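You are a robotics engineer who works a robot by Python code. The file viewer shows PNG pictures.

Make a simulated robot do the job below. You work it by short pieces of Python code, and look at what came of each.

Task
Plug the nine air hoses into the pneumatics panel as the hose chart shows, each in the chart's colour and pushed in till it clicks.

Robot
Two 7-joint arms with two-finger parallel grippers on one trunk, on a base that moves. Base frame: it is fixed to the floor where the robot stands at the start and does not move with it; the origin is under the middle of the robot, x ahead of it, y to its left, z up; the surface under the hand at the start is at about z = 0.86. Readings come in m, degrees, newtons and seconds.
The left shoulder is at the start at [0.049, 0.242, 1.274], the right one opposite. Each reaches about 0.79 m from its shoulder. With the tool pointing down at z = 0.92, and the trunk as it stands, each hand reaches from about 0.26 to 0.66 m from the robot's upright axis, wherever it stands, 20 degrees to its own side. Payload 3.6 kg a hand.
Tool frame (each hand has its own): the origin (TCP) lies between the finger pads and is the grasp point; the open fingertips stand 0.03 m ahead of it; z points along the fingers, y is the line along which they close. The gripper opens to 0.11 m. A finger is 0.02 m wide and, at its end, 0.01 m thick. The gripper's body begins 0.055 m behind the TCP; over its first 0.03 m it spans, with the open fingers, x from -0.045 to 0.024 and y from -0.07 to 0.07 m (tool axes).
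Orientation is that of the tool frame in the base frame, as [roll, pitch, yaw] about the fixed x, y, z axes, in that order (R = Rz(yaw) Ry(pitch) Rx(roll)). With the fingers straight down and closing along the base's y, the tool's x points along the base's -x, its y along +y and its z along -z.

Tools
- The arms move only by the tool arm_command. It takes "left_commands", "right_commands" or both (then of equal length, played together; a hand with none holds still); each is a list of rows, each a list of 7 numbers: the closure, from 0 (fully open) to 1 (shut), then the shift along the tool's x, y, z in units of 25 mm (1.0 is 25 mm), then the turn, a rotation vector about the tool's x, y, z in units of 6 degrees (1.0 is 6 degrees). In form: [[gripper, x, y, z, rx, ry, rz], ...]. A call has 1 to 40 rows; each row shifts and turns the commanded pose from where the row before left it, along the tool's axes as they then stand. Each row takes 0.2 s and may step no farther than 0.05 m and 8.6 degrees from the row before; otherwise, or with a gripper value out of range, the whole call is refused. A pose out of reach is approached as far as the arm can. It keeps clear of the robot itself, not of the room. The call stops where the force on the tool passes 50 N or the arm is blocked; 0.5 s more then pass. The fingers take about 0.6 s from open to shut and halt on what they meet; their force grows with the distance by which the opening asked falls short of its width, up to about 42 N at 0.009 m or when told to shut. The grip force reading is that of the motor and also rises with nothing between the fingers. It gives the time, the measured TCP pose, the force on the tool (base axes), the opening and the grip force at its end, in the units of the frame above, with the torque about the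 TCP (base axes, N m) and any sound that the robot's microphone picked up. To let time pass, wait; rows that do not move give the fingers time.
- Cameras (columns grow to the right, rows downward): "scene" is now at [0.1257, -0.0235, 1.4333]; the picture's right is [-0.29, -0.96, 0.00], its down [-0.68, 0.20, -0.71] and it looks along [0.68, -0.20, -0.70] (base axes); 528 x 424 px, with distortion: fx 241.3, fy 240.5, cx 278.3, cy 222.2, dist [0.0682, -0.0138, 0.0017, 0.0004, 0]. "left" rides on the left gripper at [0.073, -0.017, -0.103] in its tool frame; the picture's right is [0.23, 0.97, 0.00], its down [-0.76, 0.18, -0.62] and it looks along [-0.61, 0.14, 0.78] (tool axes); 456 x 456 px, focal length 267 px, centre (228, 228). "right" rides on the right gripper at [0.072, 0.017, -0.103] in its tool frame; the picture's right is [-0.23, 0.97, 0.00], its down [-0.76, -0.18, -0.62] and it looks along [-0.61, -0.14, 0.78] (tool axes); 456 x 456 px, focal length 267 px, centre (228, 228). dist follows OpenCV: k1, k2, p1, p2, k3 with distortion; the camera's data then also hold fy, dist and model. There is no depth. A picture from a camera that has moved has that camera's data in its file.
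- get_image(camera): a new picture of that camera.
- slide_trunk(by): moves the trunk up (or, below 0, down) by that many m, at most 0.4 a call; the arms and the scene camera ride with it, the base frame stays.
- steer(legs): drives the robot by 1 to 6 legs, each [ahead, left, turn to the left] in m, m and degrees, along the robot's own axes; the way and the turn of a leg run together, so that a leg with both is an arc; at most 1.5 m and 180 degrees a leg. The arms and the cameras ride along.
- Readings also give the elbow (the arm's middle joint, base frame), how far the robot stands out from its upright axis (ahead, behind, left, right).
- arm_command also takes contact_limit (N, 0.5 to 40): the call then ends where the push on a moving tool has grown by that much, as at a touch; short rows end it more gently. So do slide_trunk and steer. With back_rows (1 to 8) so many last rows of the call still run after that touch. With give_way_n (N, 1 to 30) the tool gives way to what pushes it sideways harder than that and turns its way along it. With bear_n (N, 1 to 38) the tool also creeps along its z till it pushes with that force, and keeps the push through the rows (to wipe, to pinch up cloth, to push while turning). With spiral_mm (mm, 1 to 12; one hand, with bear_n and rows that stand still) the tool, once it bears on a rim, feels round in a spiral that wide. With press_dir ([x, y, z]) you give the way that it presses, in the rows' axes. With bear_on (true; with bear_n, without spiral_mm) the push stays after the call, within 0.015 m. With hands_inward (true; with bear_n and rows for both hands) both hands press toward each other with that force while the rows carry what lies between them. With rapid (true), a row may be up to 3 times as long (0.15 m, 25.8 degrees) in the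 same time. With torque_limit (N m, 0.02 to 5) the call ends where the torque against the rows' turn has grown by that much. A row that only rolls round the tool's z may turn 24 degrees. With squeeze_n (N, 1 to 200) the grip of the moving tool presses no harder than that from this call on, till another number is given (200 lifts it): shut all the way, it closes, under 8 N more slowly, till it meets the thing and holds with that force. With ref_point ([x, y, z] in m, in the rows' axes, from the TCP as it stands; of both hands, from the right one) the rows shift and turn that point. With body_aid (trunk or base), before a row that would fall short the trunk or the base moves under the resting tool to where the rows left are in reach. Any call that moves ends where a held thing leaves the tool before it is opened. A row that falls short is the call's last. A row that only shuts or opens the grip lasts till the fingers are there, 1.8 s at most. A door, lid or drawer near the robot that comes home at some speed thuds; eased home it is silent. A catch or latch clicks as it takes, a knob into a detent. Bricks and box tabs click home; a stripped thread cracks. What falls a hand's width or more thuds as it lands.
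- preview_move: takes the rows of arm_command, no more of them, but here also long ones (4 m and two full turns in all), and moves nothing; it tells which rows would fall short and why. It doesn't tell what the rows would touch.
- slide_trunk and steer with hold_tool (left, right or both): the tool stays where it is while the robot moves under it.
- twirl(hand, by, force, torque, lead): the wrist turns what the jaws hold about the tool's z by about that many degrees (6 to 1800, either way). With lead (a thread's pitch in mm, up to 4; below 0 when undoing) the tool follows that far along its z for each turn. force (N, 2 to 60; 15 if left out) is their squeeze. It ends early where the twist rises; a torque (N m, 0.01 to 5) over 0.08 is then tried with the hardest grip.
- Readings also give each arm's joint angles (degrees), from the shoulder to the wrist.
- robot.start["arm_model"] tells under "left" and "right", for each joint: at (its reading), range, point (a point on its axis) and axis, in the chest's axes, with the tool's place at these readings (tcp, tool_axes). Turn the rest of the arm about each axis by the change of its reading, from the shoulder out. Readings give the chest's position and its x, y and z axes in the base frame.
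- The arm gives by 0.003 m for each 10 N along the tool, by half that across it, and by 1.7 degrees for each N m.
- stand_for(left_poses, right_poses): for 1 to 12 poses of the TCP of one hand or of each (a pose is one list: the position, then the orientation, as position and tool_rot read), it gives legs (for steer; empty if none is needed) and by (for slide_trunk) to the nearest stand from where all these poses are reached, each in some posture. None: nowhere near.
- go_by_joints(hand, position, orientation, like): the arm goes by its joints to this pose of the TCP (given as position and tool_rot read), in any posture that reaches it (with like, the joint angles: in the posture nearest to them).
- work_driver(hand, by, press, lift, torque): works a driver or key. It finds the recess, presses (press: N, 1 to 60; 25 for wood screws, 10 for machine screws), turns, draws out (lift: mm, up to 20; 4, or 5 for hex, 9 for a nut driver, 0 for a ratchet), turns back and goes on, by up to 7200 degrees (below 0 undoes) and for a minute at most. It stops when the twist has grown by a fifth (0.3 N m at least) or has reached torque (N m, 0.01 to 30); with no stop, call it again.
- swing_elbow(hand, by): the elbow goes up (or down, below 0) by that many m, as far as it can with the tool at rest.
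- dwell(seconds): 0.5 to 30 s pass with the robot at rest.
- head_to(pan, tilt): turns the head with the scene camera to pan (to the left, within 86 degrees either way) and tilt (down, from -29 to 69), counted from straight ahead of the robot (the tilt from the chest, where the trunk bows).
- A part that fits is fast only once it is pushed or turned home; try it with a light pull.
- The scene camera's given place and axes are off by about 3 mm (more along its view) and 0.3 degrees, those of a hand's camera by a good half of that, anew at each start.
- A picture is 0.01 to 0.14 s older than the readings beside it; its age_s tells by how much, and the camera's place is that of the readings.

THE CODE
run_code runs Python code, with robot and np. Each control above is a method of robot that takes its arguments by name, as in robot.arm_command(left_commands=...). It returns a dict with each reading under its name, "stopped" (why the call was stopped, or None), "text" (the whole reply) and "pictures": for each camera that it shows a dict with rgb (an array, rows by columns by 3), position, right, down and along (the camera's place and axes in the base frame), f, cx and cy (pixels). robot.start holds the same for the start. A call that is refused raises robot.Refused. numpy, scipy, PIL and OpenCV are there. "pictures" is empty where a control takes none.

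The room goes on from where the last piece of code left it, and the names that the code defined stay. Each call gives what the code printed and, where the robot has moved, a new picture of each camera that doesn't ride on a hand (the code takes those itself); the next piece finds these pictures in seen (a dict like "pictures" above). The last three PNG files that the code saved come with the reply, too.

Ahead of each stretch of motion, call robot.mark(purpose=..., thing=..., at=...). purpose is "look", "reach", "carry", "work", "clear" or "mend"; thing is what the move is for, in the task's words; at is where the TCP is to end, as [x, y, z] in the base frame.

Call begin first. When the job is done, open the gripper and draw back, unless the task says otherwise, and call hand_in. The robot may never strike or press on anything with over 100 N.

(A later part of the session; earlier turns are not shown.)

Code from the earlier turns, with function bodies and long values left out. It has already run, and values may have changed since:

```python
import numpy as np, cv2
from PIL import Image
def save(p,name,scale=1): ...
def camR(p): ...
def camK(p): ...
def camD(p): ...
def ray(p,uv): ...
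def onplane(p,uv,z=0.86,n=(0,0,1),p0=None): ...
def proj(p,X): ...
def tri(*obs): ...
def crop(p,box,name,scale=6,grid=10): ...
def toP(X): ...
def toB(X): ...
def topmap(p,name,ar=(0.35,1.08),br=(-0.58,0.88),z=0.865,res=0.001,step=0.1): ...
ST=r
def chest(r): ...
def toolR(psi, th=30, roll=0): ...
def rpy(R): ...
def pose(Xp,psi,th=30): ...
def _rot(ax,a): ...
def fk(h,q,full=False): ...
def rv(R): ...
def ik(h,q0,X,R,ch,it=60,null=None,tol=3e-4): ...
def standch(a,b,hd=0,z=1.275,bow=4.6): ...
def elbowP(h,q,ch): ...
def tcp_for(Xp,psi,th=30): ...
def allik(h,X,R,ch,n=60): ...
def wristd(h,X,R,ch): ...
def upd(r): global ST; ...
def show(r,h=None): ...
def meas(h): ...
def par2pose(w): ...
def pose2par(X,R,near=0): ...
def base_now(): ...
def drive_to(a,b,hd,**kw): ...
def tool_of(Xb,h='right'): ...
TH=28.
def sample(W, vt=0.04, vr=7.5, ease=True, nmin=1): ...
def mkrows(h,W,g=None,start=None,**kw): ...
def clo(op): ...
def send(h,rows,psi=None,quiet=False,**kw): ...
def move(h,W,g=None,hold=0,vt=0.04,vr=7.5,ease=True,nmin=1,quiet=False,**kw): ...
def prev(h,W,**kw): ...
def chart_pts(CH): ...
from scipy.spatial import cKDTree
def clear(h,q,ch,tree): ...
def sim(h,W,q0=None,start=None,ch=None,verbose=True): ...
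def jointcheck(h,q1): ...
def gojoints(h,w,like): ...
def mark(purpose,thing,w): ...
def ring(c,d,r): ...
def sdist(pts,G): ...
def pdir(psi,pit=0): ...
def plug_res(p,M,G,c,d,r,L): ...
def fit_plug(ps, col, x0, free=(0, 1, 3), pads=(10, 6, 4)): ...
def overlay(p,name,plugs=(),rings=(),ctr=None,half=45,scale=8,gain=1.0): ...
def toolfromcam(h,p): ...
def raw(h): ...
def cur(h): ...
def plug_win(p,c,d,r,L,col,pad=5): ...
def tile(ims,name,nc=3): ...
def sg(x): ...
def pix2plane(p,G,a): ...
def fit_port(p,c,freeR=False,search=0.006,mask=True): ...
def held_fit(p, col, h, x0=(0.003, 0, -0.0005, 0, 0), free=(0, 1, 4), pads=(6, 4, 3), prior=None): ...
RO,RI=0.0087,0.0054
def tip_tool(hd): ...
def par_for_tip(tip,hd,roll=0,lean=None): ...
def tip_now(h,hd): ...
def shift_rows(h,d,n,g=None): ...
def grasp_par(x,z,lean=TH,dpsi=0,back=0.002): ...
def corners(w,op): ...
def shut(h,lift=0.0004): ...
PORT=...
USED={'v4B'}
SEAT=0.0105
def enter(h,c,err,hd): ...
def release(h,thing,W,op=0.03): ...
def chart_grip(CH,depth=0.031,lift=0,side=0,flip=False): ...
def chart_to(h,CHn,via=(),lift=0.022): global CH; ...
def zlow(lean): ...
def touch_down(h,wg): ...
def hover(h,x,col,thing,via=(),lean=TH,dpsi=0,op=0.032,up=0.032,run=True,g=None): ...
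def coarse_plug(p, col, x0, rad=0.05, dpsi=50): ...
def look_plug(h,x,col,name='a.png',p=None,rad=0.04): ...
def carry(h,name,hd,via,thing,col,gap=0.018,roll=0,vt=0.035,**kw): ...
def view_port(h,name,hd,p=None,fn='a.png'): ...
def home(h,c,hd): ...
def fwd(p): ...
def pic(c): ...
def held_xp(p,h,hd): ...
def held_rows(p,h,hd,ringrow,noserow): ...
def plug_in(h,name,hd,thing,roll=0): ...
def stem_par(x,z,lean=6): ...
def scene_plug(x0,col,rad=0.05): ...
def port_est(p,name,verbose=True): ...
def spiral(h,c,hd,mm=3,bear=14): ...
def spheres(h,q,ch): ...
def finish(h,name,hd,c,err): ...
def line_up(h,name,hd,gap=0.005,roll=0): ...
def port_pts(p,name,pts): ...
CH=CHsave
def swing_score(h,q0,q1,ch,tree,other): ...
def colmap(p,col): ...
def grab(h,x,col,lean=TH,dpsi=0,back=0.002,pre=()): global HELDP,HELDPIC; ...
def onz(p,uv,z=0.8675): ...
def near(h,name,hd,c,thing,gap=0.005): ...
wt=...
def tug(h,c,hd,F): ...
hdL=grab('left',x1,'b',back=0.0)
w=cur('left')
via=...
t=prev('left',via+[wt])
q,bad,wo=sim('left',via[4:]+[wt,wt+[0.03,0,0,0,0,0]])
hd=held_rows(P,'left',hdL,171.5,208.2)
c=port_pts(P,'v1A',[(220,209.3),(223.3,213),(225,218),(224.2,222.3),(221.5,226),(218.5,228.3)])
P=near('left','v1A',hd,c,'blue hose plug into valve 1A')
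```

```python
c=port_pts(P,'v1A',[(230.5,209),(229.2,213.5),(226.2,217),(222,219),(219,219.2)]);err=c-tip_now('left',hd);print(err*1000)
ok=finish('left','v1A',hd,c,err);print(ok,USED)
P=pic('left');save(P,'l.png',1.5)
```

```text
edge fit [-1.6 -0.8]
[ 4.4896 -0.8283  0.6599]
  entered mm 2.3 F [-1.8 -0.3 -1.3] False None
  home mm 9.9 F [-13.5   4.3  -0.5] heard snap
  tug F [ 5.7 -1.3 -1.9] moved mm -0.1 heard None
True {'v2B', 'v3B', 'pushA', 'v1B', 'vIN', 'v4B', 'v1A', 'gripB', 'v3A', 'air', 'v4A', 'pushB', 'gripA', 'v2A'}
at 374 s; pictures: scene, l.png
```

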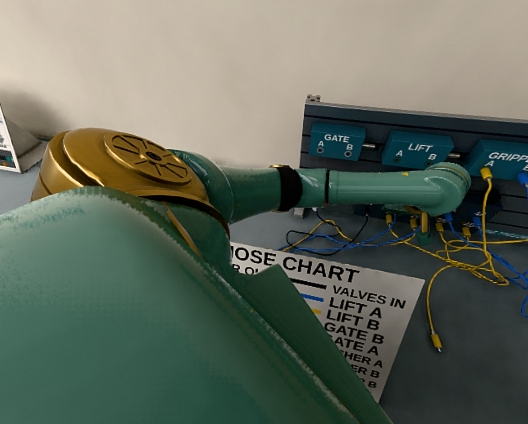

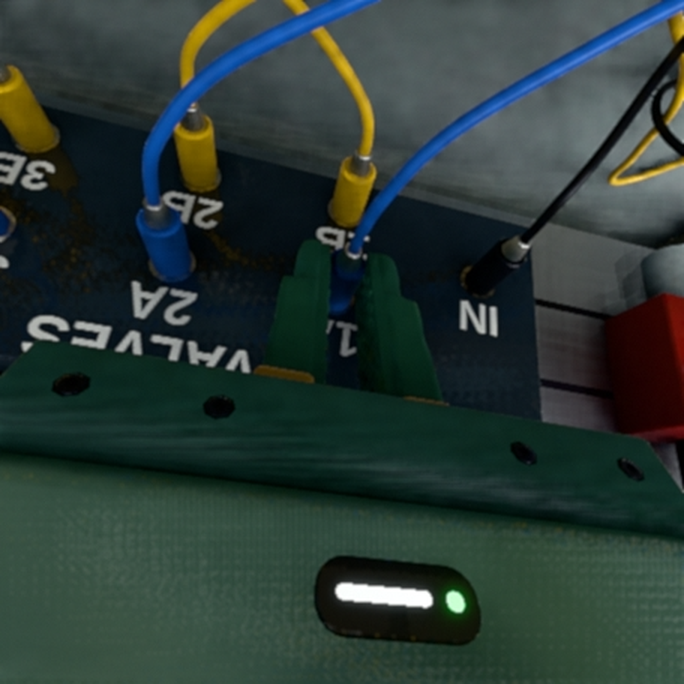

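```python
st=cur('left')+[-0.015,0,0.03,0,0,0]
for tgt in [(0.62,0.65,130),(0.60,0.65,155),(0.705,0.607,102),(0.655,0.50,138)]:
    for sg in (0,-360):
        ps=tgt[2]+sg;wg=grasp_par([tgt[0],tgt[1],0,ps],0.8606+zlow(TH))
        W=[st,np.array([0.775,0.19,1.05,0.05*ps,22,0]),np.array([0.745,0.36,1.06,0.35*ps,16,0]),np.array([0.72,0.52,1.03,0.75*ps,16,0]),wg+[0,0,0.03,0,0,0],wg]
        print(tgt,ps,end=' ');sim('left',W)
```

```text
(0.62, 0.65, 130) 130 sim n 30 bad 20 maxjump 161 q [-64. 122. -36. 116. 162.  -0. 130.] elbow [0.75 0.55 1.37] {'chart': (0.046, 'upper', 2), 'panel': (0.015, 'finger', 0), 'table/wall': (0.03, 'finger', 29)}
(0.62, 0.65, 130) -230 sim n 45 bad 0 maxjump 16 q [ -32.   12.   40.  114.   78. -153. -154.] elbow [0.4  0.63 1.07] {'chart': (0.049, 'upper', 2), 'panel': (0.015, 'finger', 0), 'table/wall': (0.004, 'finger', 44)}
(0.6, 0.65, 155) 155 sim n 34 bad 19 maxjump 160 q [-64. 114. -32. 110. 147. -14. 170.] elbow [0.74 0.59 1.36] {'chart': (0.045, 'upper', 2), 'panel': (0.015, 'finger', 0), 'table/wall': (0.015, 'finger', 33)}
(0.6, 0.65, 155) -205 sim n 41 bad 0 maxjump 11 q [ -33.   14.   45.  110.   99. -162. -123.] elbow [0.41 0.65 1.08] {'chart': (0.048, 'upper', 2), 'panel': (0.015, 'finger', 0), 'table/wall': (0.004, 'finger', 40)}
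(0.705, 0.607, 102) 102 sim n 26 bad 16 maxjump 160 q [-64. 145. -30. 117. 118.  -9. 170.] elbow [0.75 0.43 1.41] {'chart': (0.046, 'upper', 2), 'panel': (0.015, 'finger', 0), 'table/wall': (0.068, 'finger', 25)}
(0.705, 0.607, 102) -258 sim n 49 bad 0 maxjump 18 q [ -29.   30.   23.  111.   71. -139. -170.] elbow [0.49 0.67 1.1 ] {'chart': (0.049, 'upper', 2), 'panel': (0.015, 'finger', 0), 'table/wall': (0.004, 'finger', 48)}
(0.655, 0.5, 138) 138 sim n 30 bad 21 maxjump 160 q [-64. 145. -19. 118. 162. -15. 170.] elbow [0.75 0.43 1.41] {'chart': (0.045, 'upper', 2), 'panel': (0.015, 'finger', 0), 'table/wall': (0.058, 'finger', 29)}
(0.655, 0.5, 138) -222 sim n 43 bad 0 maxjump 9 q [ -18.   34.    9.  110.  111. -162.  -99.] elbow [0.53 0.64 1.08] {'chart': (0.041, 'finger', 42), 'panel': (0.015, 'finger', 0), 'table/wall': (0.004, 'finger', 42)}
at 374 s; pictures: none, as the robot has not moved
```

```python
st=cur('left')+[-0.03,0.005,0.05,0,0,0]
q0,_,_=sim('left',[st])
wl=np.array([0.71,0.53,1.03,-205,14,0])
ch=chest(ST);tree=cKDTree(chart_pts(CH));oth=spheres('right',np.array(ST['right_joint angles']),ch)
for like in ([46,112,-75,124,125,-80,-135],[60,100,-85,124,125,-80,-135],[35,95,-55,128,125,-95,-135]):
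    q1,ok=ik('left',like,*par2pose(wl),ch);m,dev,tp=swing_score('left',q0,q1,ch,tree,oth);print(ok,q1.round(0),m,round(dev,3),elbowP('left',q1,ch).round(2));print(tp[::4].round(3).tolist())
    for tgt in [(0.62,0.65,-230),(0.705,0.607,-258),(0.655,0.50,-222)]:
        wg=grasp_par([tgt[0],tgt[1],0,tgt[2]],0.8606+zlow(TH));sim('left',[wg+[0,0,0.03,0,0,0],wg],q0=q1,start=wl)
```

```text
sim n 3 bad 0 maxjump 10 q [  49.   26.  -48.   95.   71. -137.  134.] elbow [0.69 0.39 1.15] {'chart': (0.049, 'upper', 2), 'panel': (0.017, 'finger', 0), 'table/wall': (0.135, 'finger', 0)}
True [  43.  110.  -73.  127.  116.  -79. -121.] (np.float64(0.00019195884874170788), 'panel') 0.075 [0.63 0.71 1.4 ]
[[0.798, 0.109, 1.059], [0.818, 0.181, 1.032], [0.822, 0.26, 1.014], [0.81, 0.343, 1.008], [0.784, 0.422, 1.015], [0.747, 0.489, 1.035]]
sim n 9 bad 0 maxjump 6 q [  34.   94. -102.  114.   85.  -60. -139.] elbow [0.67 0.69 1.32] {'chart': (0.091, 'body', 3), 'panel': (0.114, 'cam', 0), 'table/wall': (0.004, 'finger', 8)}
sim n 13 bad 0 maxjump 6 q [  32.   87.  -89.  111.   82.  -78. -153.] elbow [0.69 0.67 1.3 ] {'chart': (0.106, 'body', 12), 'panel': (0.098, 'cam', 4), 'table/wall': (0.004, 'finger', 12)}
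sim n 8 bad 0 maxjump 6 q [  32.   78.  -79.  110.  102.  -85. -120.] elbow [0.7  0.64 1.26] {'chart': (0.041, 'finger', 7), 'panel': (0.079, 'cam', 3), 'table/wall': (0.004, 'finger', 7)}
True [  58.  109.  -84.  127.  117.  -86. -119.] (np.float64(-0.006506539290431296), 'panel') 0.075 [0.63 0.72 1.38]
[[0.798, 0.109, 1.059], [0.822, 0.175, 1.044], [0.832, 0.252, 1.033], [0.824, 0.336, 1.027], [0.798, 0.418, 1.031], [0.755, 0.488, 1.042]]
sim n 9 bad 0 maxjump 6 q [  49.   94. -117.  114.   85.  -62. -140.] elbow [0.67 0.69 1.32] {'chart': (0.091, 'body', 3), 'panel': (0.114, 'cam', 0), 'table/wall': (0.004, 'finger', 8)}
sim n 13 bad 0 maxjump 6 q [  46.   87. -103.  111.   82.  -77. -153.] elbow [0.69 0.67 1.3 ] {'chart': (0.106, 'body', 12), 'panel': (0.098, 'cam', 3), 'table/wall': (0.004, 'finger', 12)}
sim n 8 bad 0 maxjump 5 q [  45.   78.  -94.  110.  102.  -82. -120.] elbow [0.71 0.63 1.26] {'chart': (0.041, 'finger', 7), 'panel': (0.079, 'cam', 3), 'table/wall': (0.004, 'finger', 7)}
True [  31.  112.  -65.  127.  117.  -73. -124.] (np.float64(0.004649916336954357), 'panel') 0.081 [0.64 0.7  1.42]
[[0.798, 0.109, 1.059], [0.814, 0.187, 1.021], [0.814, 0.27, 0.999], [0.799, 0.353, 0.993], [0.773, 0.429, 1.005], [0.741, 0.491, 1.03]]
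sim n 9 bad 0 maxjump 6 q [  22.   94.  -91.  114.   85.  -59. -139.] elbow [0.68 0.69 1.33] {'chart': (0.091, 'body', 3), 'panel': (0.114, 'cam', 0), 'table/wall': (0.004, 'finger', 8)}
sim n 13 bad 0 maxjump 6 q [  21.   87.  -76.  111.   82.  -79. -153.] elbow [0.69 0.67 1.29] {'chart': (0.106, 'body', 12), 'panel': (0.098, 'cam', 4), 'table/wall': (0.004, 'finger', 12)}
sim n 8 bad 0 maxjump 6 q [  20.   77.  -65.  110.  102.  -89. -119.] elbow [0.69 0.65 1.25] {'chart': (0.041, 'finger', 7), 'panel': (0.079, 'cam', 3), 'table/wall': (0.004, 'finger', 7)}
at 374 s; pictures: none, as the robot has not moved
```

```python
W=[np.array([0.775,0.17,1.05,-15,23,0]),np.array([0.735,0.38,1.05,-95,15,0])]
q0,bad,wo=sim('left',[cur('left')+[-0.015,0,0.03,0,0,0]]+W)
q1,ok=ik('left',[43,110,-73,127,116,-79,-121],*par2pose(wl),ch);m,dev,tp=swing_score('left',q0,q1,ch,tree,oth);print(ok,q1.round(0),m,round(dev,3));print(tp[::4].round(3).tolist())
if bad==0 and wo['chart'][0]>0.03 and m[0]>0.03:
    r=release('left','blue hose plug',W)
    Lm=pic('left')
    q0=np.array(ST['left_joint angles']);m,dev,tp=swing_score('left',q0,q1,chest(ST),tree,oth);print(m,dev)
    if m[0]>0.025:
        mark('reach','blue hose plug',np.array([0.62,0.65,0.87,-230,28,0]));gojoints('left',wl,q1)
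        L=pic('left');S=pic('scene');save(L,'l.png',1.5);crop(S,(200,130,460,290),'s.png',scale=4);topmap(L,'t.png',ar=(0.4,0.95),br=(0.2,0.8),res=0.0006,step=0.05)
```

```text
sim n 19 bad 0 maxjump 10 q [ -29.   65.   29.  132.  109. -104.   10.] elbow [0.63 0.7  1.22] {'chart': (0.05, 'upper', 2), 'panel': (0.015, 'finger', 0), 'table/wall': (0.136, 'finger', 0)}
True [  43.  110.  -73.  127.  117.  -79. -121.] (np.float64(0.04618782242427407), 'panel') 0.04
[[0.736, 0.387, 1.075], [0.717, 0.359, 1.068], [0.709, 0.361, 1.061], [0.711, 0.387, 1.056], [0.719, 0.431, 1.055], [0.722, 0.485, 1.056]]
t=378.1 stopped=None
 left par=[  0.7334   0.381    1.0512 -94.6719  15.181   -0.3555] F=[-0.2  0.4 -0.1] T=[-0.    0.02  0.02] open=0.0306 grip=0.1 q=[ -32   66   31  132  109 -103   10] elbow=[0.628 0.702 1.226]
  >> left joints allow a turn about the tool's z of: [210.0, -160.0]
(np.float64(0.04851736272754637), 'panel') 0.04128772764401564
t=381.1 stopped=None
 left par=[   0.7095    0.5299    1.0294 -204.8078   13.9685   -0.0749] F=[-0.1 -0.2 -0.6] T=[-0.01 -0.01 -0.03] open=0.0306 grip=0.1 q=[  40  110  -71  127  116  -78 -121] elbow=[0.638 0.708 1.405]
at 381 s; pictures: scene, l.png, s.png, t.png
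```

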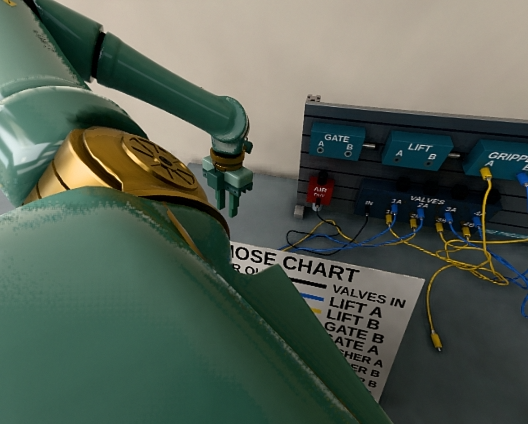

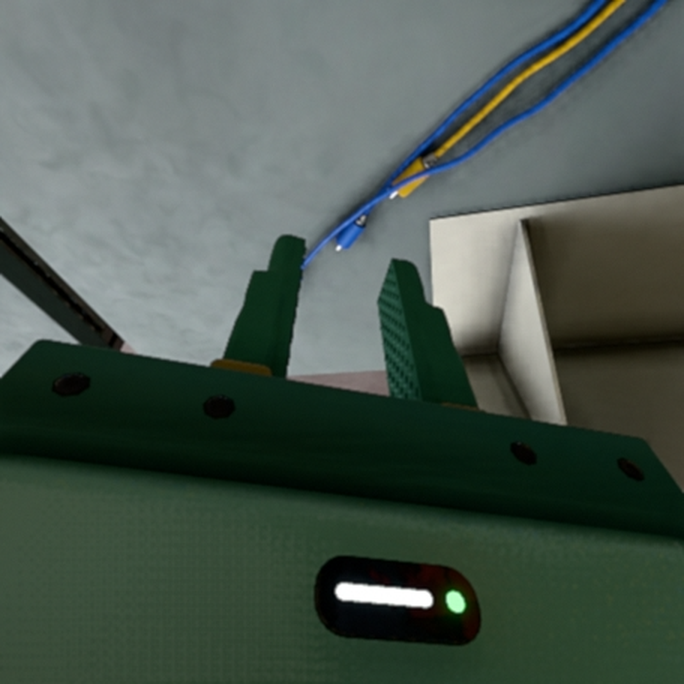

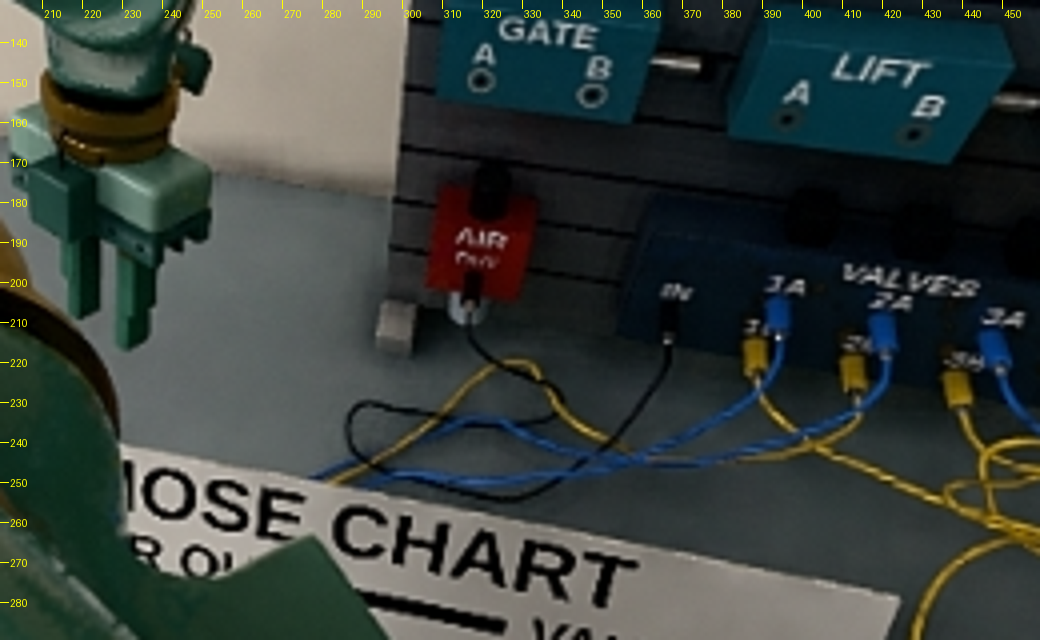

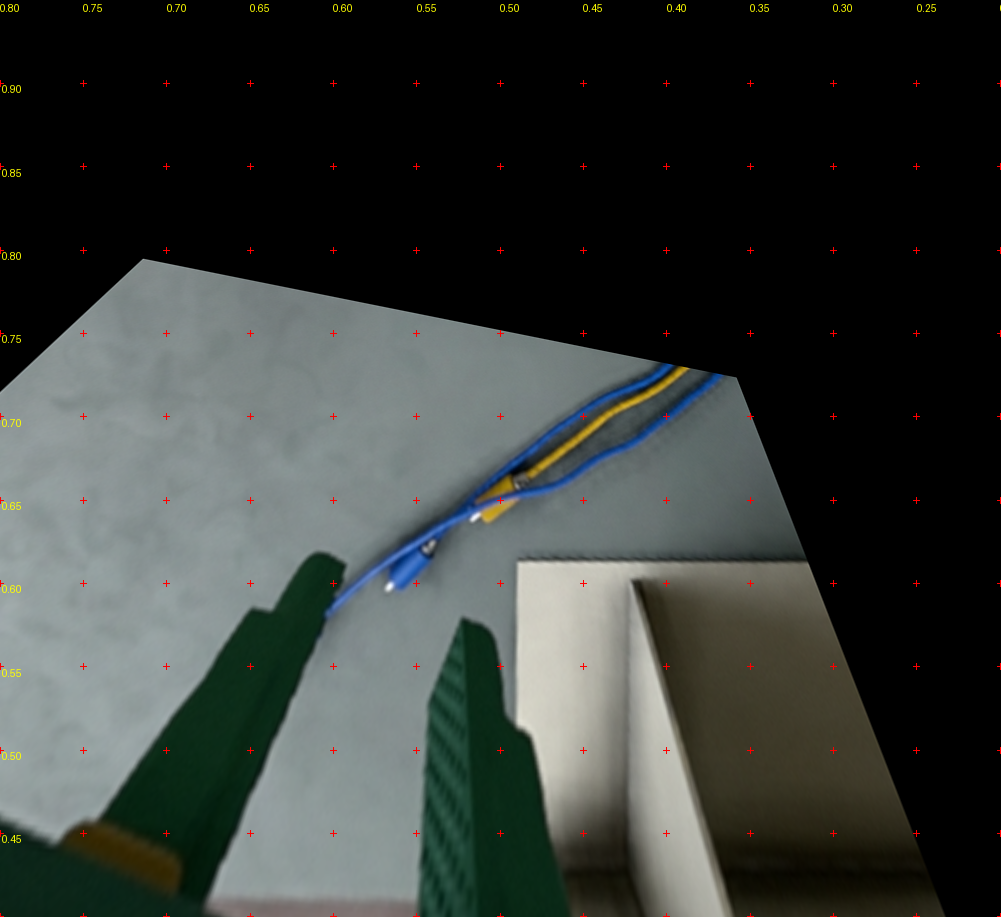

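```python
crop(L,(190,60,350,200),'b.png',scale=6)
w=np.array([0.575,0.625,0.945,-218,26,0]);q,bad,wo=sim('left',[w])
if bad==0 and wo['chart'][0]>0.03:
    mark('reach','blue hose plug',np.array([0.55,0.635,0.87,-220,28,0]));move('left',[w],g=clo(0.03))
    L=pic('left');save(L,'l.png',1.5);topmap(L,'t.png',ar=(0.4,0.75),br=(0.45,0.8),res=0.0005,step=0.05)
```

```text
sim n 8 bad 0 maxjump 5 q [  31.  107.  -97.  132.   87.  -60. -127.] elbow [0.64 0.71 1.39] {'chart': (0.066, 'body', 5), 'panel': (0.112, 'cam', 0), 'table/wall': (0.08, 'finger', 7)}
t=382.9 stopped=None
 left par=[   0.5739    0.6275    0.9457 -218.4409   25.8564    0.2215] F=[ 0.8 -0.4  0.4] T=[-0.01  0.03  0.01] open=0.0306 grip=0.1 q=[  32  108  -98  133   87  -60 -129] elbow=[0.641 0.709 1.392]
  >> left joints allow a turn about the tool's z of: [40.0, -300.0]
at 383 s; pictures: scene, b.png, l.png, t.png
```

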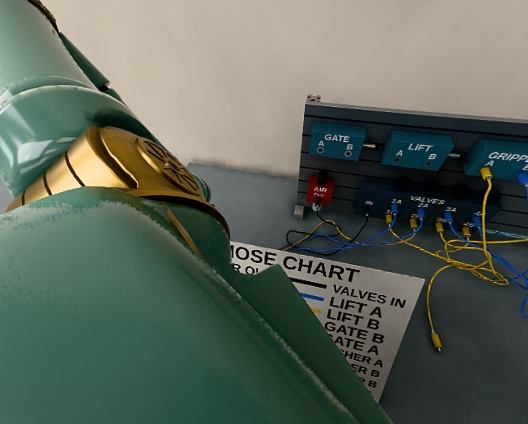

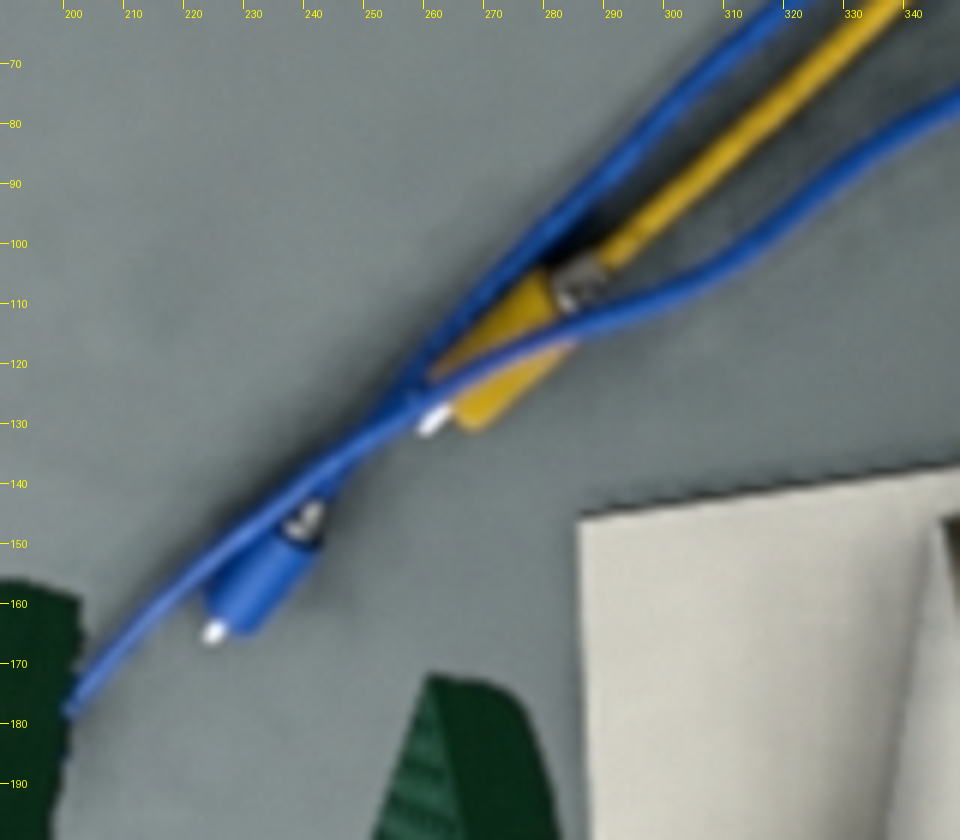

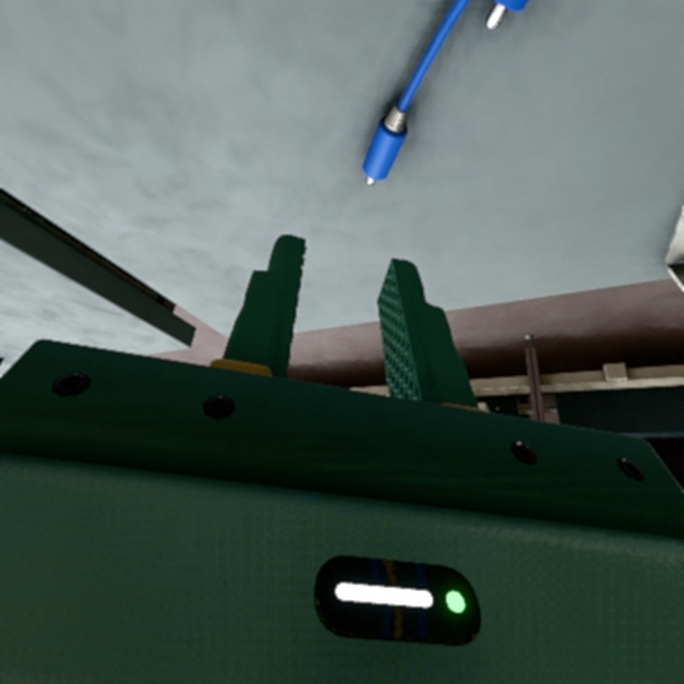

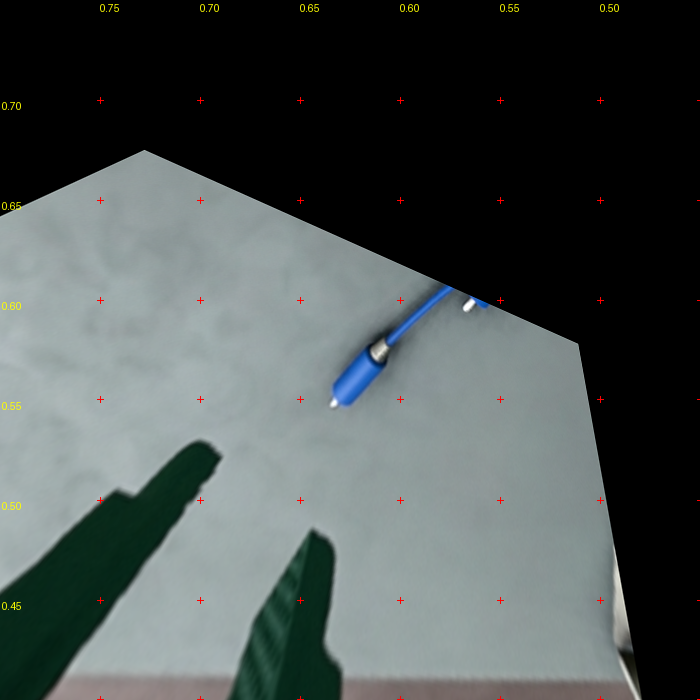

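```python
xL=look_plug('left',[0.565,0.62,0.8675,-222],'b',p=L,rad=0.025)
hd0=np.array([0.003,0,-0.0015,0,-1.5])
wg=grasp_par(xL,0.8606+zlow(TH));qg,_,_=sim('left',[wg+[0,0,0.03,0,0,0],wg])
def trace(h,W,q0,start,ch=None):
    q=np.array(q0,float);s=start
    for w in W:
        q,bad,wo=sim(h,[w],q0=q,start=s,ch=ch);s=w
    return q
via=[wg+[0.012,-0.008,0.04,0,0,0],np.array([0.68,0.55,0.99,-175,20,0]),np.array([0.735,0.40,1.06,-105,16,0]),np.array([0.76,0.24,1.11,-40,22,0])]
wt=par_for_tip(np.array(PORT['liftA'])+[SEAT,0,0],hd0)
q=trace('left',via+[wt-[0.03,0,0,0,0,0],wt],qg,wg)
for nm in ['gateB','gateA','liftB']:
    w2=par_for_tip(np.array(PORT[nm])+[SEAT,0,0],hd0);print(nm);sim('left',[w2-[0.03,0,0,0,0,0],w2],q0=q,start=wt-[0.03,0,0,0,0,0])
```

```text
plug [   0.566     0.6184    0.8675 -221.4012] fit 0.29 hand [   0.575    0.628    0.945 -218.355   26.031    0.23 ] [  32.  108.  -98.  133.   87.  -60. -129.]
sim n 4 bad 0 maxjump 6 q [  29.   91. -101.  121.   80.  -59. -122.] elbow [0.68 0.68 1.31] {'chart': (0.057, 'fore', 1), 'panel': (0.222, 'cam', 1), 'table/wall': (0.004, 'finger', 3)}
sim n 2 bad 0 maxjump 3 q [  32.   98.  -98.  127.   86.  -65. -124.] elbow [0.67 0.7  1.35] {'chart': (0.062, 'fore', 1), 'panel': (0.208, 'cam', 1), 'table/wall': (0.024, 'finger', 0)}
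sim n 9 bad 0 maxjump 6 q [  41.  111.  -84.  121.  121.  -65. -111.] elbow [0.63 0.72 1.4 ] {'chart': (0.07, 'fore', 0), 'panel': (0.162, 'fore', 8), 'table/wall': (0.049, 'finger', 0)}
sim n 13 bad 0 maxjump 10 q [ 37. 106. -58. 130. 112. -60. -20.] elbow [0.65 0.7  1.39] {'chart': (0.116, 'body', 8), 'panel': (0.067, 'body', 12), 'table/wall': (0.13, 'finger', 0)}
sim n 12 bad 0 maxjump 11 q [  52.   66.  -48.  131.   97. -113.   98.] elbow [0.73 0.57 1.25] {'chart': (0.102, 'cam', 11), 'panel': (0.06, 'body', 2), 'table/wall': (0.199, 'finger', 0)}
sim n 8 bad 0 maxjump 8 q [  74.   42.  -67.  107.  104. -141.  152.] elbow [0.75 0.43 1.26] {'chart': (0.102, 'cam', 0), 'panel': (0.041, 'finger', 7), 'table/wall': (0.226, 'finger', 7)}
sim n 1 bad 0 maxjump 9 q [  71.   42.  -63.  102.   99. -138.  143.] elbow [0.75 0.43 1.26] {'chart': (0.126, 'upper', 0), 'panel': (0.011, 'finger', 0), 'table/wall': (0.196, 'finger', 0)}
gateB
sim n 6 bad 0 maxjump 10 q [  64.   62.  -58.  120.  100. -132.  140.] elbow [0.75 0.54 1.27] {'chart': (0.123, 'cam', 0), 'panel': (0.011, 'finger', 5), 'table/wall': (0.196, 'finger', 5)}
gateA
sim n 8 bad 0 maxjump 10 q [  59.   76.  -55.  128.   97. -121.  132.] elbow [0.73 0.61 1.29] {'chart': (0.123, 'cam', 0), 'panel': (0.011, 'finger', 7), 'table/wall': (0.196, 'finger', 7)}
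liftB
sim n 5 bad 0 maxjump 9 q [  73.   30.  -63.   88.   93. -137.  139.] elbow [0.74 0.37 1.25] {'chart': (0.122, 'upper', 4), 'panel': (0.011, 'finger', 4), 'table/wall': (0.196, 'finger', 4)}
at 383 s; pictures: a.png
```

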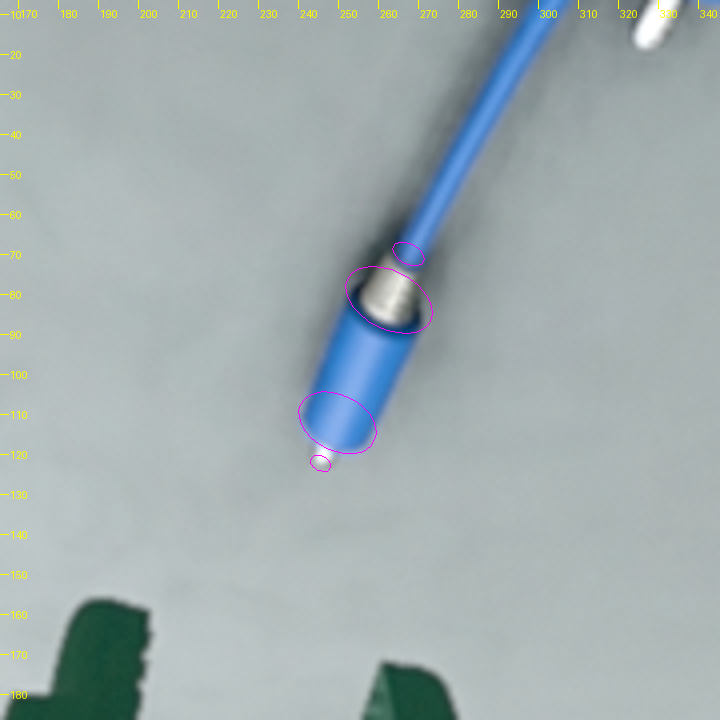

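```python
x1=hover('left',xL,'b','blue hose plug',op=0.03,up=0.026)
print(x1[:4]-xL[:4])
if np.linalg.norm((x1-xL)[:2])<0.006:
    hdL=grab('left',x1,'b',back=0.0);HELDPIC.save('b.png')
```

```text
sim n 4 bad 0 maxjump 6 q [  29.   91. -101.  121.   80.  -59. -122.] elbow [0.68 0.68 1.31] {'chart': (0.058, 'fore', 1), 'panel': (0.222, 'cam', 2), 'table/wall': (0.004, 'finger', 3)}
plug [   0.5676    0.617     0.8675 -219.8351] fit 0.39 hand [   0.568    0.615    0.895 -221.403   27.887    0.153] [  29.   96.  -99.  126.   82.  -61. -123.]
[ 0.0016 -0.0014  0.      1.5662]
  touch True table z 0.8599
opening 0.0119 42.5 None
  held [ 0.0074  0.     -0.0015  0.     -3.    ]
at 388 s; pictures: scene, a.png, b.png
```

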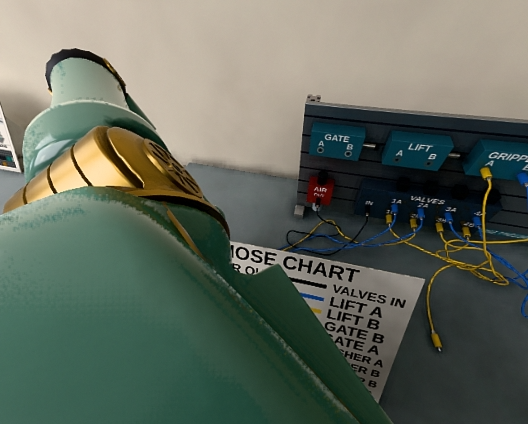

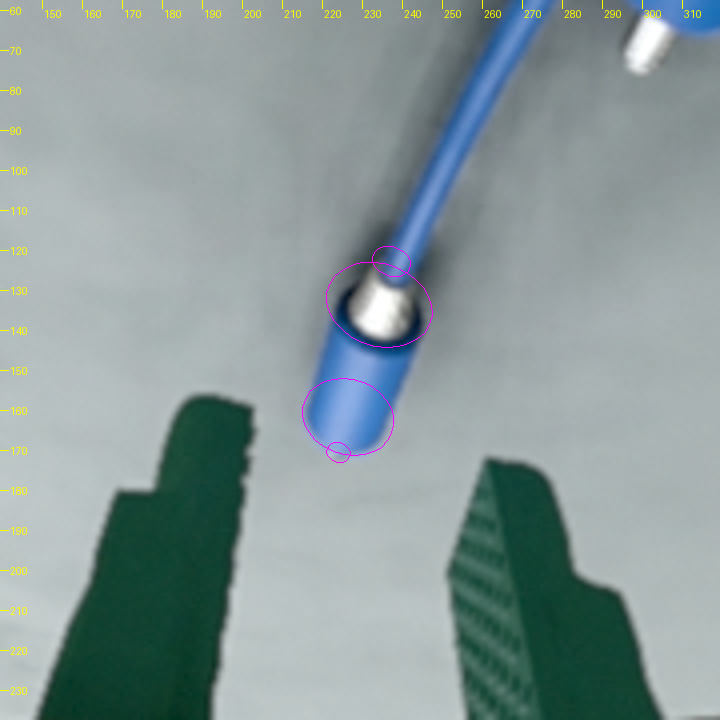

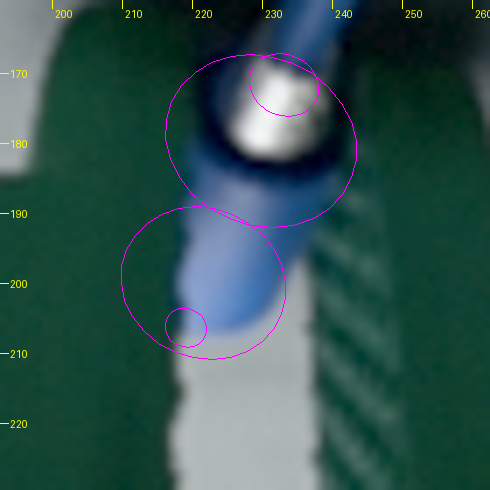

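```python
hdL=np.array([0.003,0,-0.0015,0,-1.8])
for k in ['liftA','gateA','gateB']: PORT[k]=tuple(np.array(PORT[k])+[0,-0.001,-0.003])
w=cur('left')
via=[w+[0.010,-0.008,0.05,0,0,0],np.array([0.675,0.555,1.0,-180,20,0]),np.array([0.735,0.40,1.07,-105,16,0]),np.array([0.76,0.24,1.115,-40,22,0])]
wt=par_for_tip(np.array(PORT['liftA'])-[0.018,0,0],hdL)
q,bad,wo=sim('left',via+[wt]);t=prev('left',via+[wt,wt+[0.034,0,0,0,0,0]])
if bad==0 and wo['chart'][0]>0.02 and 'every row' in t:
    mark('carry','blue hose plug',wt+[0.018+SEAT,0,0,0,0,0])
    r=move('left',via[:3],vt=0.035)
    P=pic('left');save(P,'l.png',1.5);S=pic('scene');crop(S,(200,130,420,290),'s.png',scale=5)
```

```text
sim n 41 bad 0 maxjump 11 q [  71.   41.  -64.  107.  103. -144.  153.] elbow [0.75 0.43 1.25] {'chart': (0.062, 'fore', 1), 'panel': (0.039, 'finger', 40), 'table/wall': (0.017, 'finger', 0)}
preview 34 rows: every row is in reach
t=391.8 stopped=None
 left par=[   0.7341    0.3987    1.0704 -105.1518   16.0297    0.2654] F=[-1.   1.3 -0.3] T=[-0.01  0.01  0.01] open=0.0120 grip=42.0 q=[ 29 109 -50 131 114 -57 -22] elbow=[0.653 0.695 1.42 ]
  >> left joints allow a turn about the tool's z of: [150.0, -250.0]
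at 392 s; pictures: scene, l.png, s.png
```

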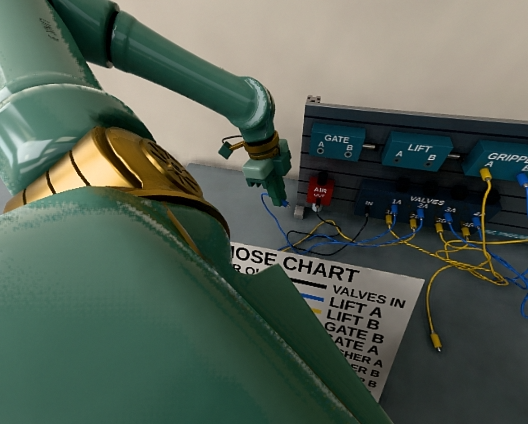

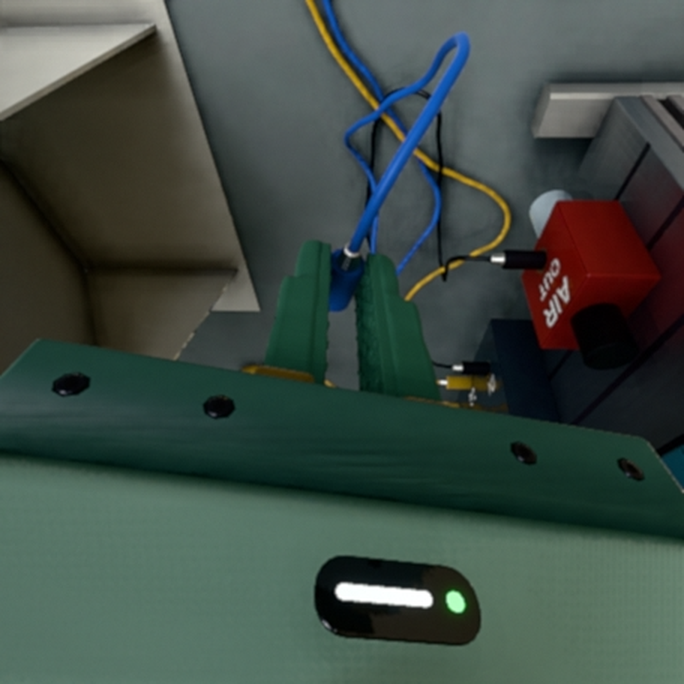

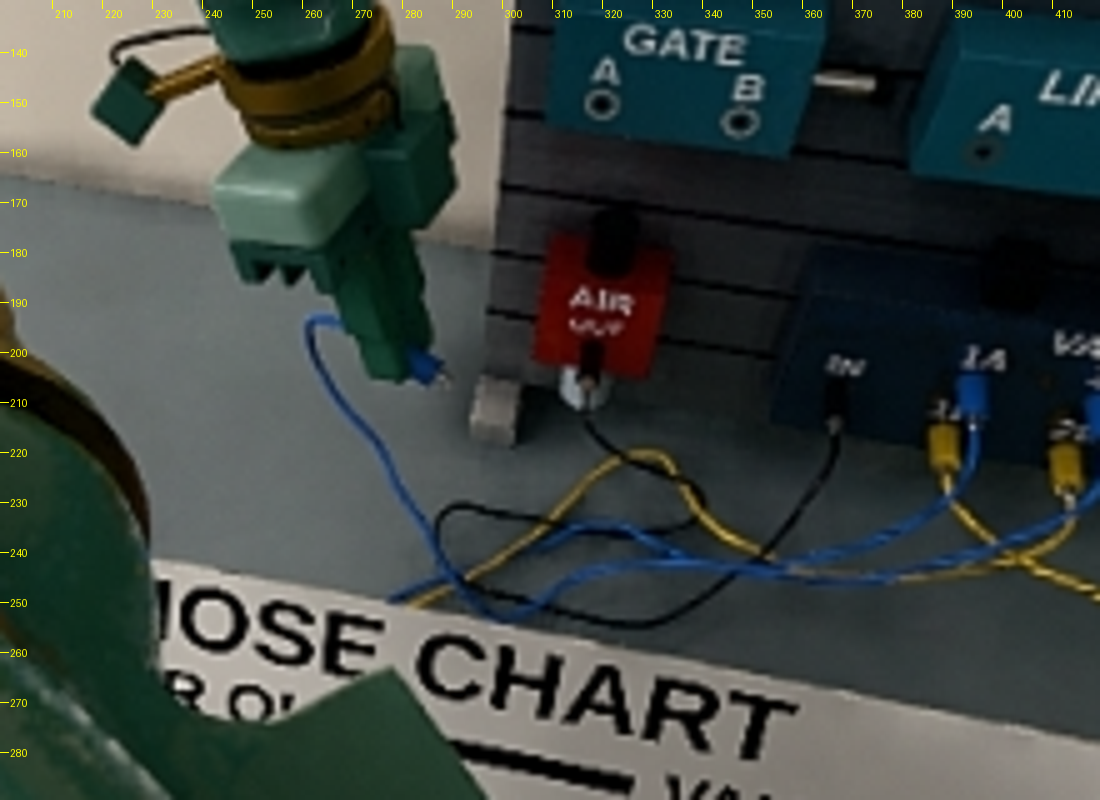

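```python
P=carry('left','liftA',hdL,via[3:],'blue hose plug','b',vt=0.03)
S=pic('scene');crop(S,(200,130,460,290),'s.png',scale=4)
```

```text
sim n 20 bad 0 maxjump 12 q [  67.   40.  -58.  102.   97. -142.  144.] elbow [0.75 0.43 1.24] {'chart': (0.101, 'cam', 14), 'panel': (0.011, 'finger', 19), 'table/wall': (0.196, 'finger', 19)}
t=395.4 stopped=None
 left par=[ 0.8114  0.1505  1.1343  0.1031 29.7535 -0.0798] F=[-1.4  0.3  0.7] T=[-0.   -0.04 -0.04] open=0.0120 grip=41.5 q=[  73   42  -66  107  102 -141  152] elbow=[0.753 0.431 1.26 ]
  >> left joints allow a turn about the tool's z of: [330.0, -20.0]
Traceback (most recent call last):
  File "code49", line 15, in carry
    p=pic(h);c=port_est(p,name);o=held_fit(p,col,h,x0=hd) if col in 'yb' else None;print('  held now',None if o is None else (o[0],o[3]))
               ~~~~~~~~^^^^^^^^
  File "code65", line 8, in port_est
    o=fit_port(p,c,search=0.004)
  File "code26", line 28, in fit_port
    e,k=res(v,sel);sc=(1-e.var()/(V[sel].var()+4))*min(1,sel.sum()*px*px/8e-5)*(k[1]>0)
        ~~~^^^^^^^
  File "code26", line 21, in res
    A=np.c_[np.ones(len(rr)),sg((ro-rr)/s)-sg((ri-rr)/s),sg((ri-rr)/s),np.exp(-0.5*((rr-0.0037)/(0.0003+s))**2)]
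                             ~~^^^^^^^^^^^
TypeError: 'int' object is not callable
at 396 s; pictures: scene
```

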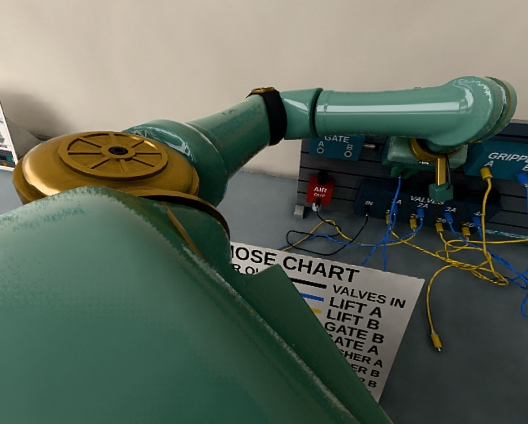

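```python
from scipy.special import expit
sg=expit
P=pic('left');c=port_est(P,'liftA')
tile([overlay(P,None,[held_xp(P,'left',hdL)],[(c,RO),(c,0.003)],ctr=(228,197),half=35,scale=9,gain=1.6),Image.fromarray(P['rgb']).resize((630,630))],'a.png')
```

```text
  rings: liftB [ 1.5 -2.6] 0.72 694 | liftA [1.2 0.8] 0.76 235 -> [ 0.   1.5 -2.6]
at 397 s; pictures: a.png
```

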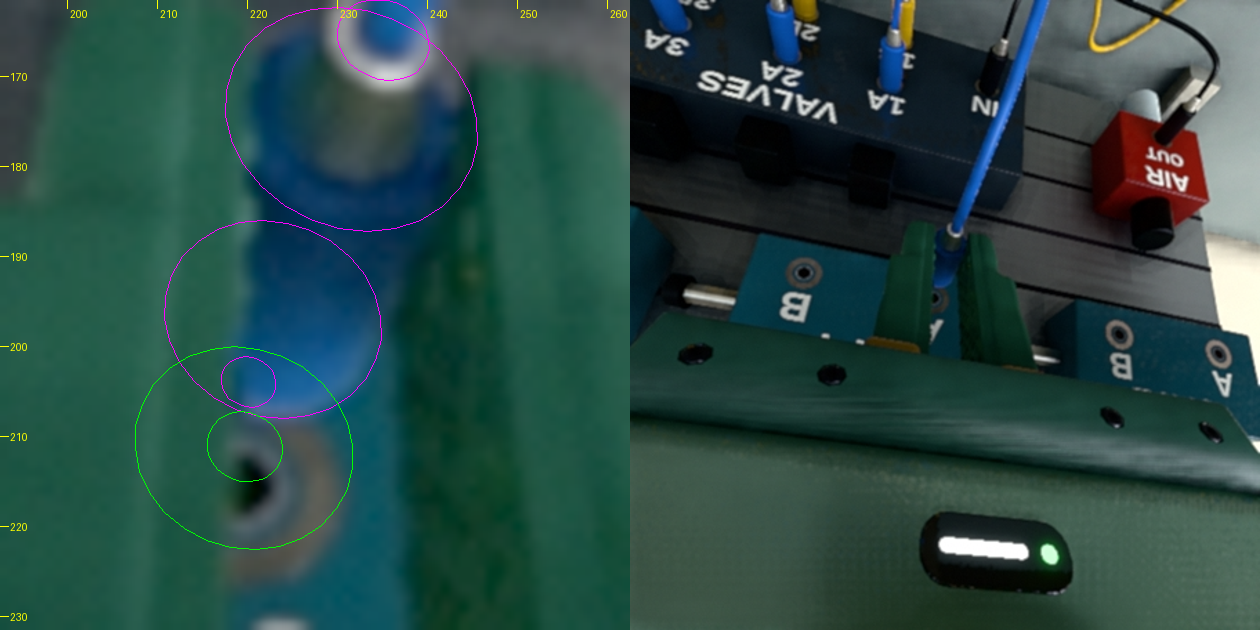

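```python
for k in ['gateA','gateB','liftB']: print(k,fit_port(fwd(P),PORT[k],search=0.006))
hd=held_rows(P,'left',hdL,171.3,208.2)
c=port_pts(P,'liftA',[(227,208.5),(229.8,213),(230,218),(227.5,223),(223,226),(219,226.5)])
P=near('left','liftA',hd,c,'blue hose plug into LIFT A')
```

```text
gateA (array([0.854 , 0.3187, 1.1335]), 0.82, 425)
gateB (array([0.854 , 0.2563, 1.1332]), 0.86, 479)
liftB (array([0.854 , 0.088 , 1.1324]), 0.72, 694)
held [ 0.0034  0.     -0.0015  0.     -2.3797]
  edge fit [0.7 0.7]
  rings: liftB [ 2.5 -0.8] 0.74 792 | liftA [1.7 2.6] 0.56 276 -> [ 0.   2.5 -0.8]
err [ 4.5782  0.1677 -0.9132]
at 398 s; pictures: scene, a.png
```

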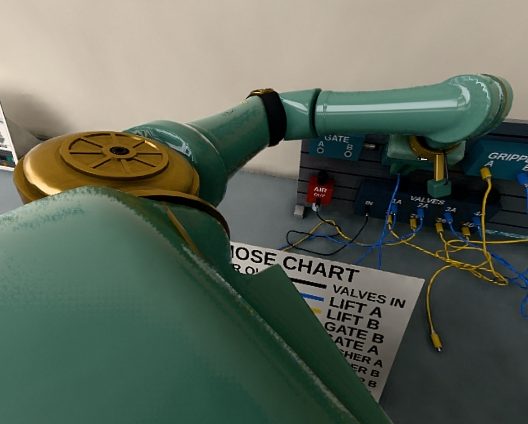

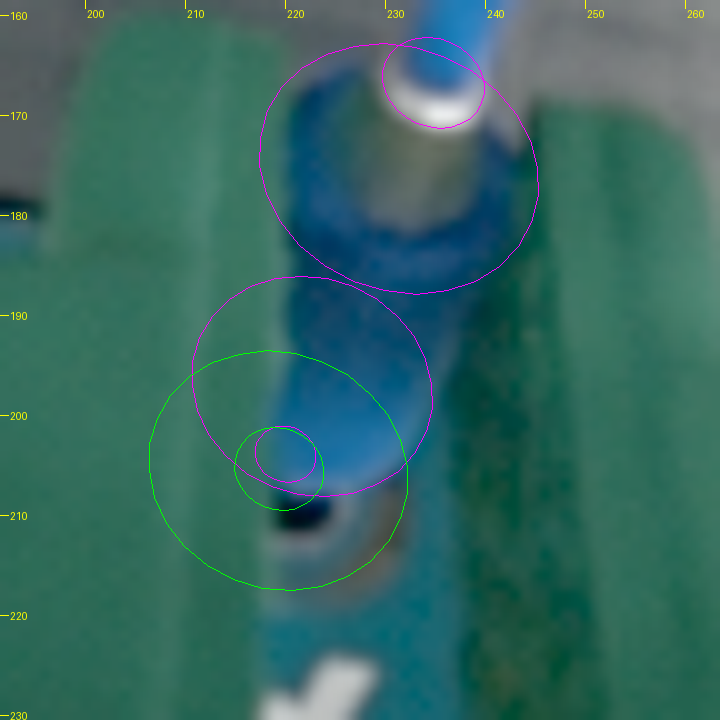

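```python
c=np.array(PORT['liftA'])+[0,0.0016,0.0023];err=c-tip_now('left',hd);print(err*1000)
ok=finish('left','liftA',hd,c,err);print(ok,USED)
P=pic('left');save(P,'l.png',1.5)
for k in ['gateA','gateB','liftB']: print(k,fit_port(fwd(P),PORT[k],search=0.006))
```

```text
[4.5782 1.0284 0.7037]
  entered mm 3.3 F [-0.2  1.1 -0.1] False None
  home mm 10.9 F [-8.8  3.7 -2.9] heard snap
  tug F [5.6 1.  0.6] moved mm -0.3 heard None
True {'v2B', 'v3B', 'pushA', 'v1B', 'vIN', 'v4B', 'v1A', 'gripB', 'v3A', 'air', 'v4A', 'pushB', 'gripA', 'liftA', 'v2A'}
gateA (array([0.854 , 0.317 , 1.1341]), 0.52, 286)
gateB (array([0.854 , 0.255 , 1.1335]), 0.74, 612)
liftB (array([0.854 , 0.0893, 1.1329]), 0.84, 957)
at 402 s; pictures: scene, l.png
```

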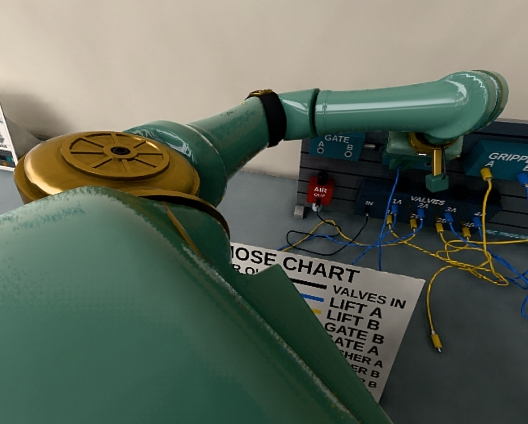

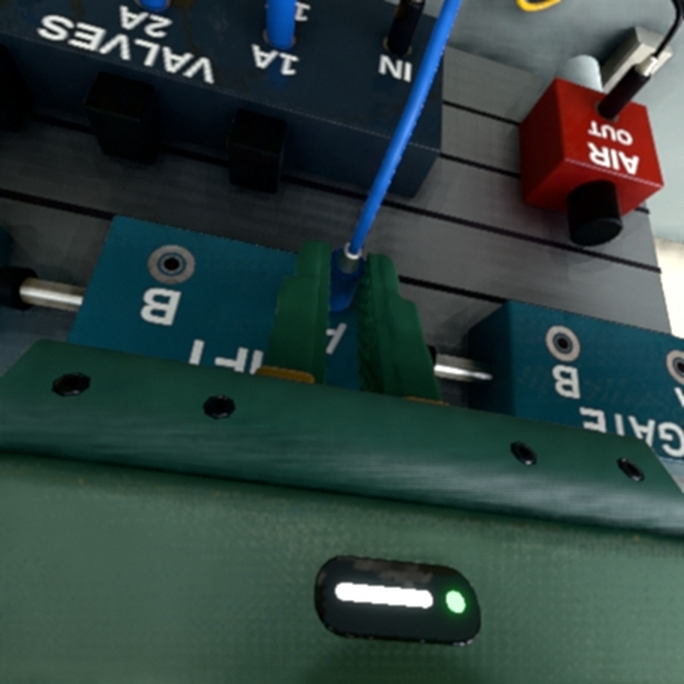

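```python
PORT['gateA']=(0.856,0.3225,1.1325);PORT['gateB']=(0.856,0.258,1.1325);PORT['liftB']=(0.855,0.088,1.133)
W=[np.array([0.775,0.24,1.16,-30,22,0]),np.array([0.735,0.41,1.08,-110,16,0]),np.array([0.665,0.535,0.975,-205,22,0])]
q,bad,wo=sim('left',[cur('left')+[-0.015,0,0.03,0,0,0]]+W)
wg=grasp_par([0.612,0.555,0,-220],0.8606+zlow(TH));sim('left',[wg+[0,0,0.03,0,0,0],wg],q0=q,start=W[-1])
if bad==0 and wo['chart'][0]>0.03:
    r=release('left','blue hose plug',W)
    L=pic('left');S=pic('scene');save(L,'l.png',1.5);crop(S,(200,130,460,290),'s.png',scale=4);topmap(L,'t.png',ar=(0.45,0.8),br=(0.35,0.7),res=0.0005,step=0.05)
```

```text
sim n 37 bad 0 maxjump 12 q [  36.  102.  -78.  125.  112.  -76. -118.] elbow [0.66 0.7  1.37] {'chart': (0.103, 'body', 36), 'panel': (0.016, 'finger', 0), 'table/wall': (0.111, 'finger', 36)}
sim n 6 bad 0 maxjump 5 q [  28.   85.  -86.  117.   94.  -72. -121.] elbow [0.69 0.67 1.29] {'chart': (0.038, 'finger', 5), 'panel': (0.122, 'cam', 0), 'table/wall': (0.004, 'finger', 5)}
t=409.2 stopped=None
 left par=[   0.6678    0.5366    0.9749 -205.1516   22.099    -0.2345] F=[0.1 0.5 0.1] T=[ 0.01 -0.01 -0.02] open=0.0304 grip=0.1 q=[  39  103  -80  124  112  -77 -119] elbow=[0.659 0.699 1.37 ]
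  >> left joints allow a turn about the tool's z of: [50.0, -290.0]
at 409 s; pictures: scene, l.png, s.png, t.png
```

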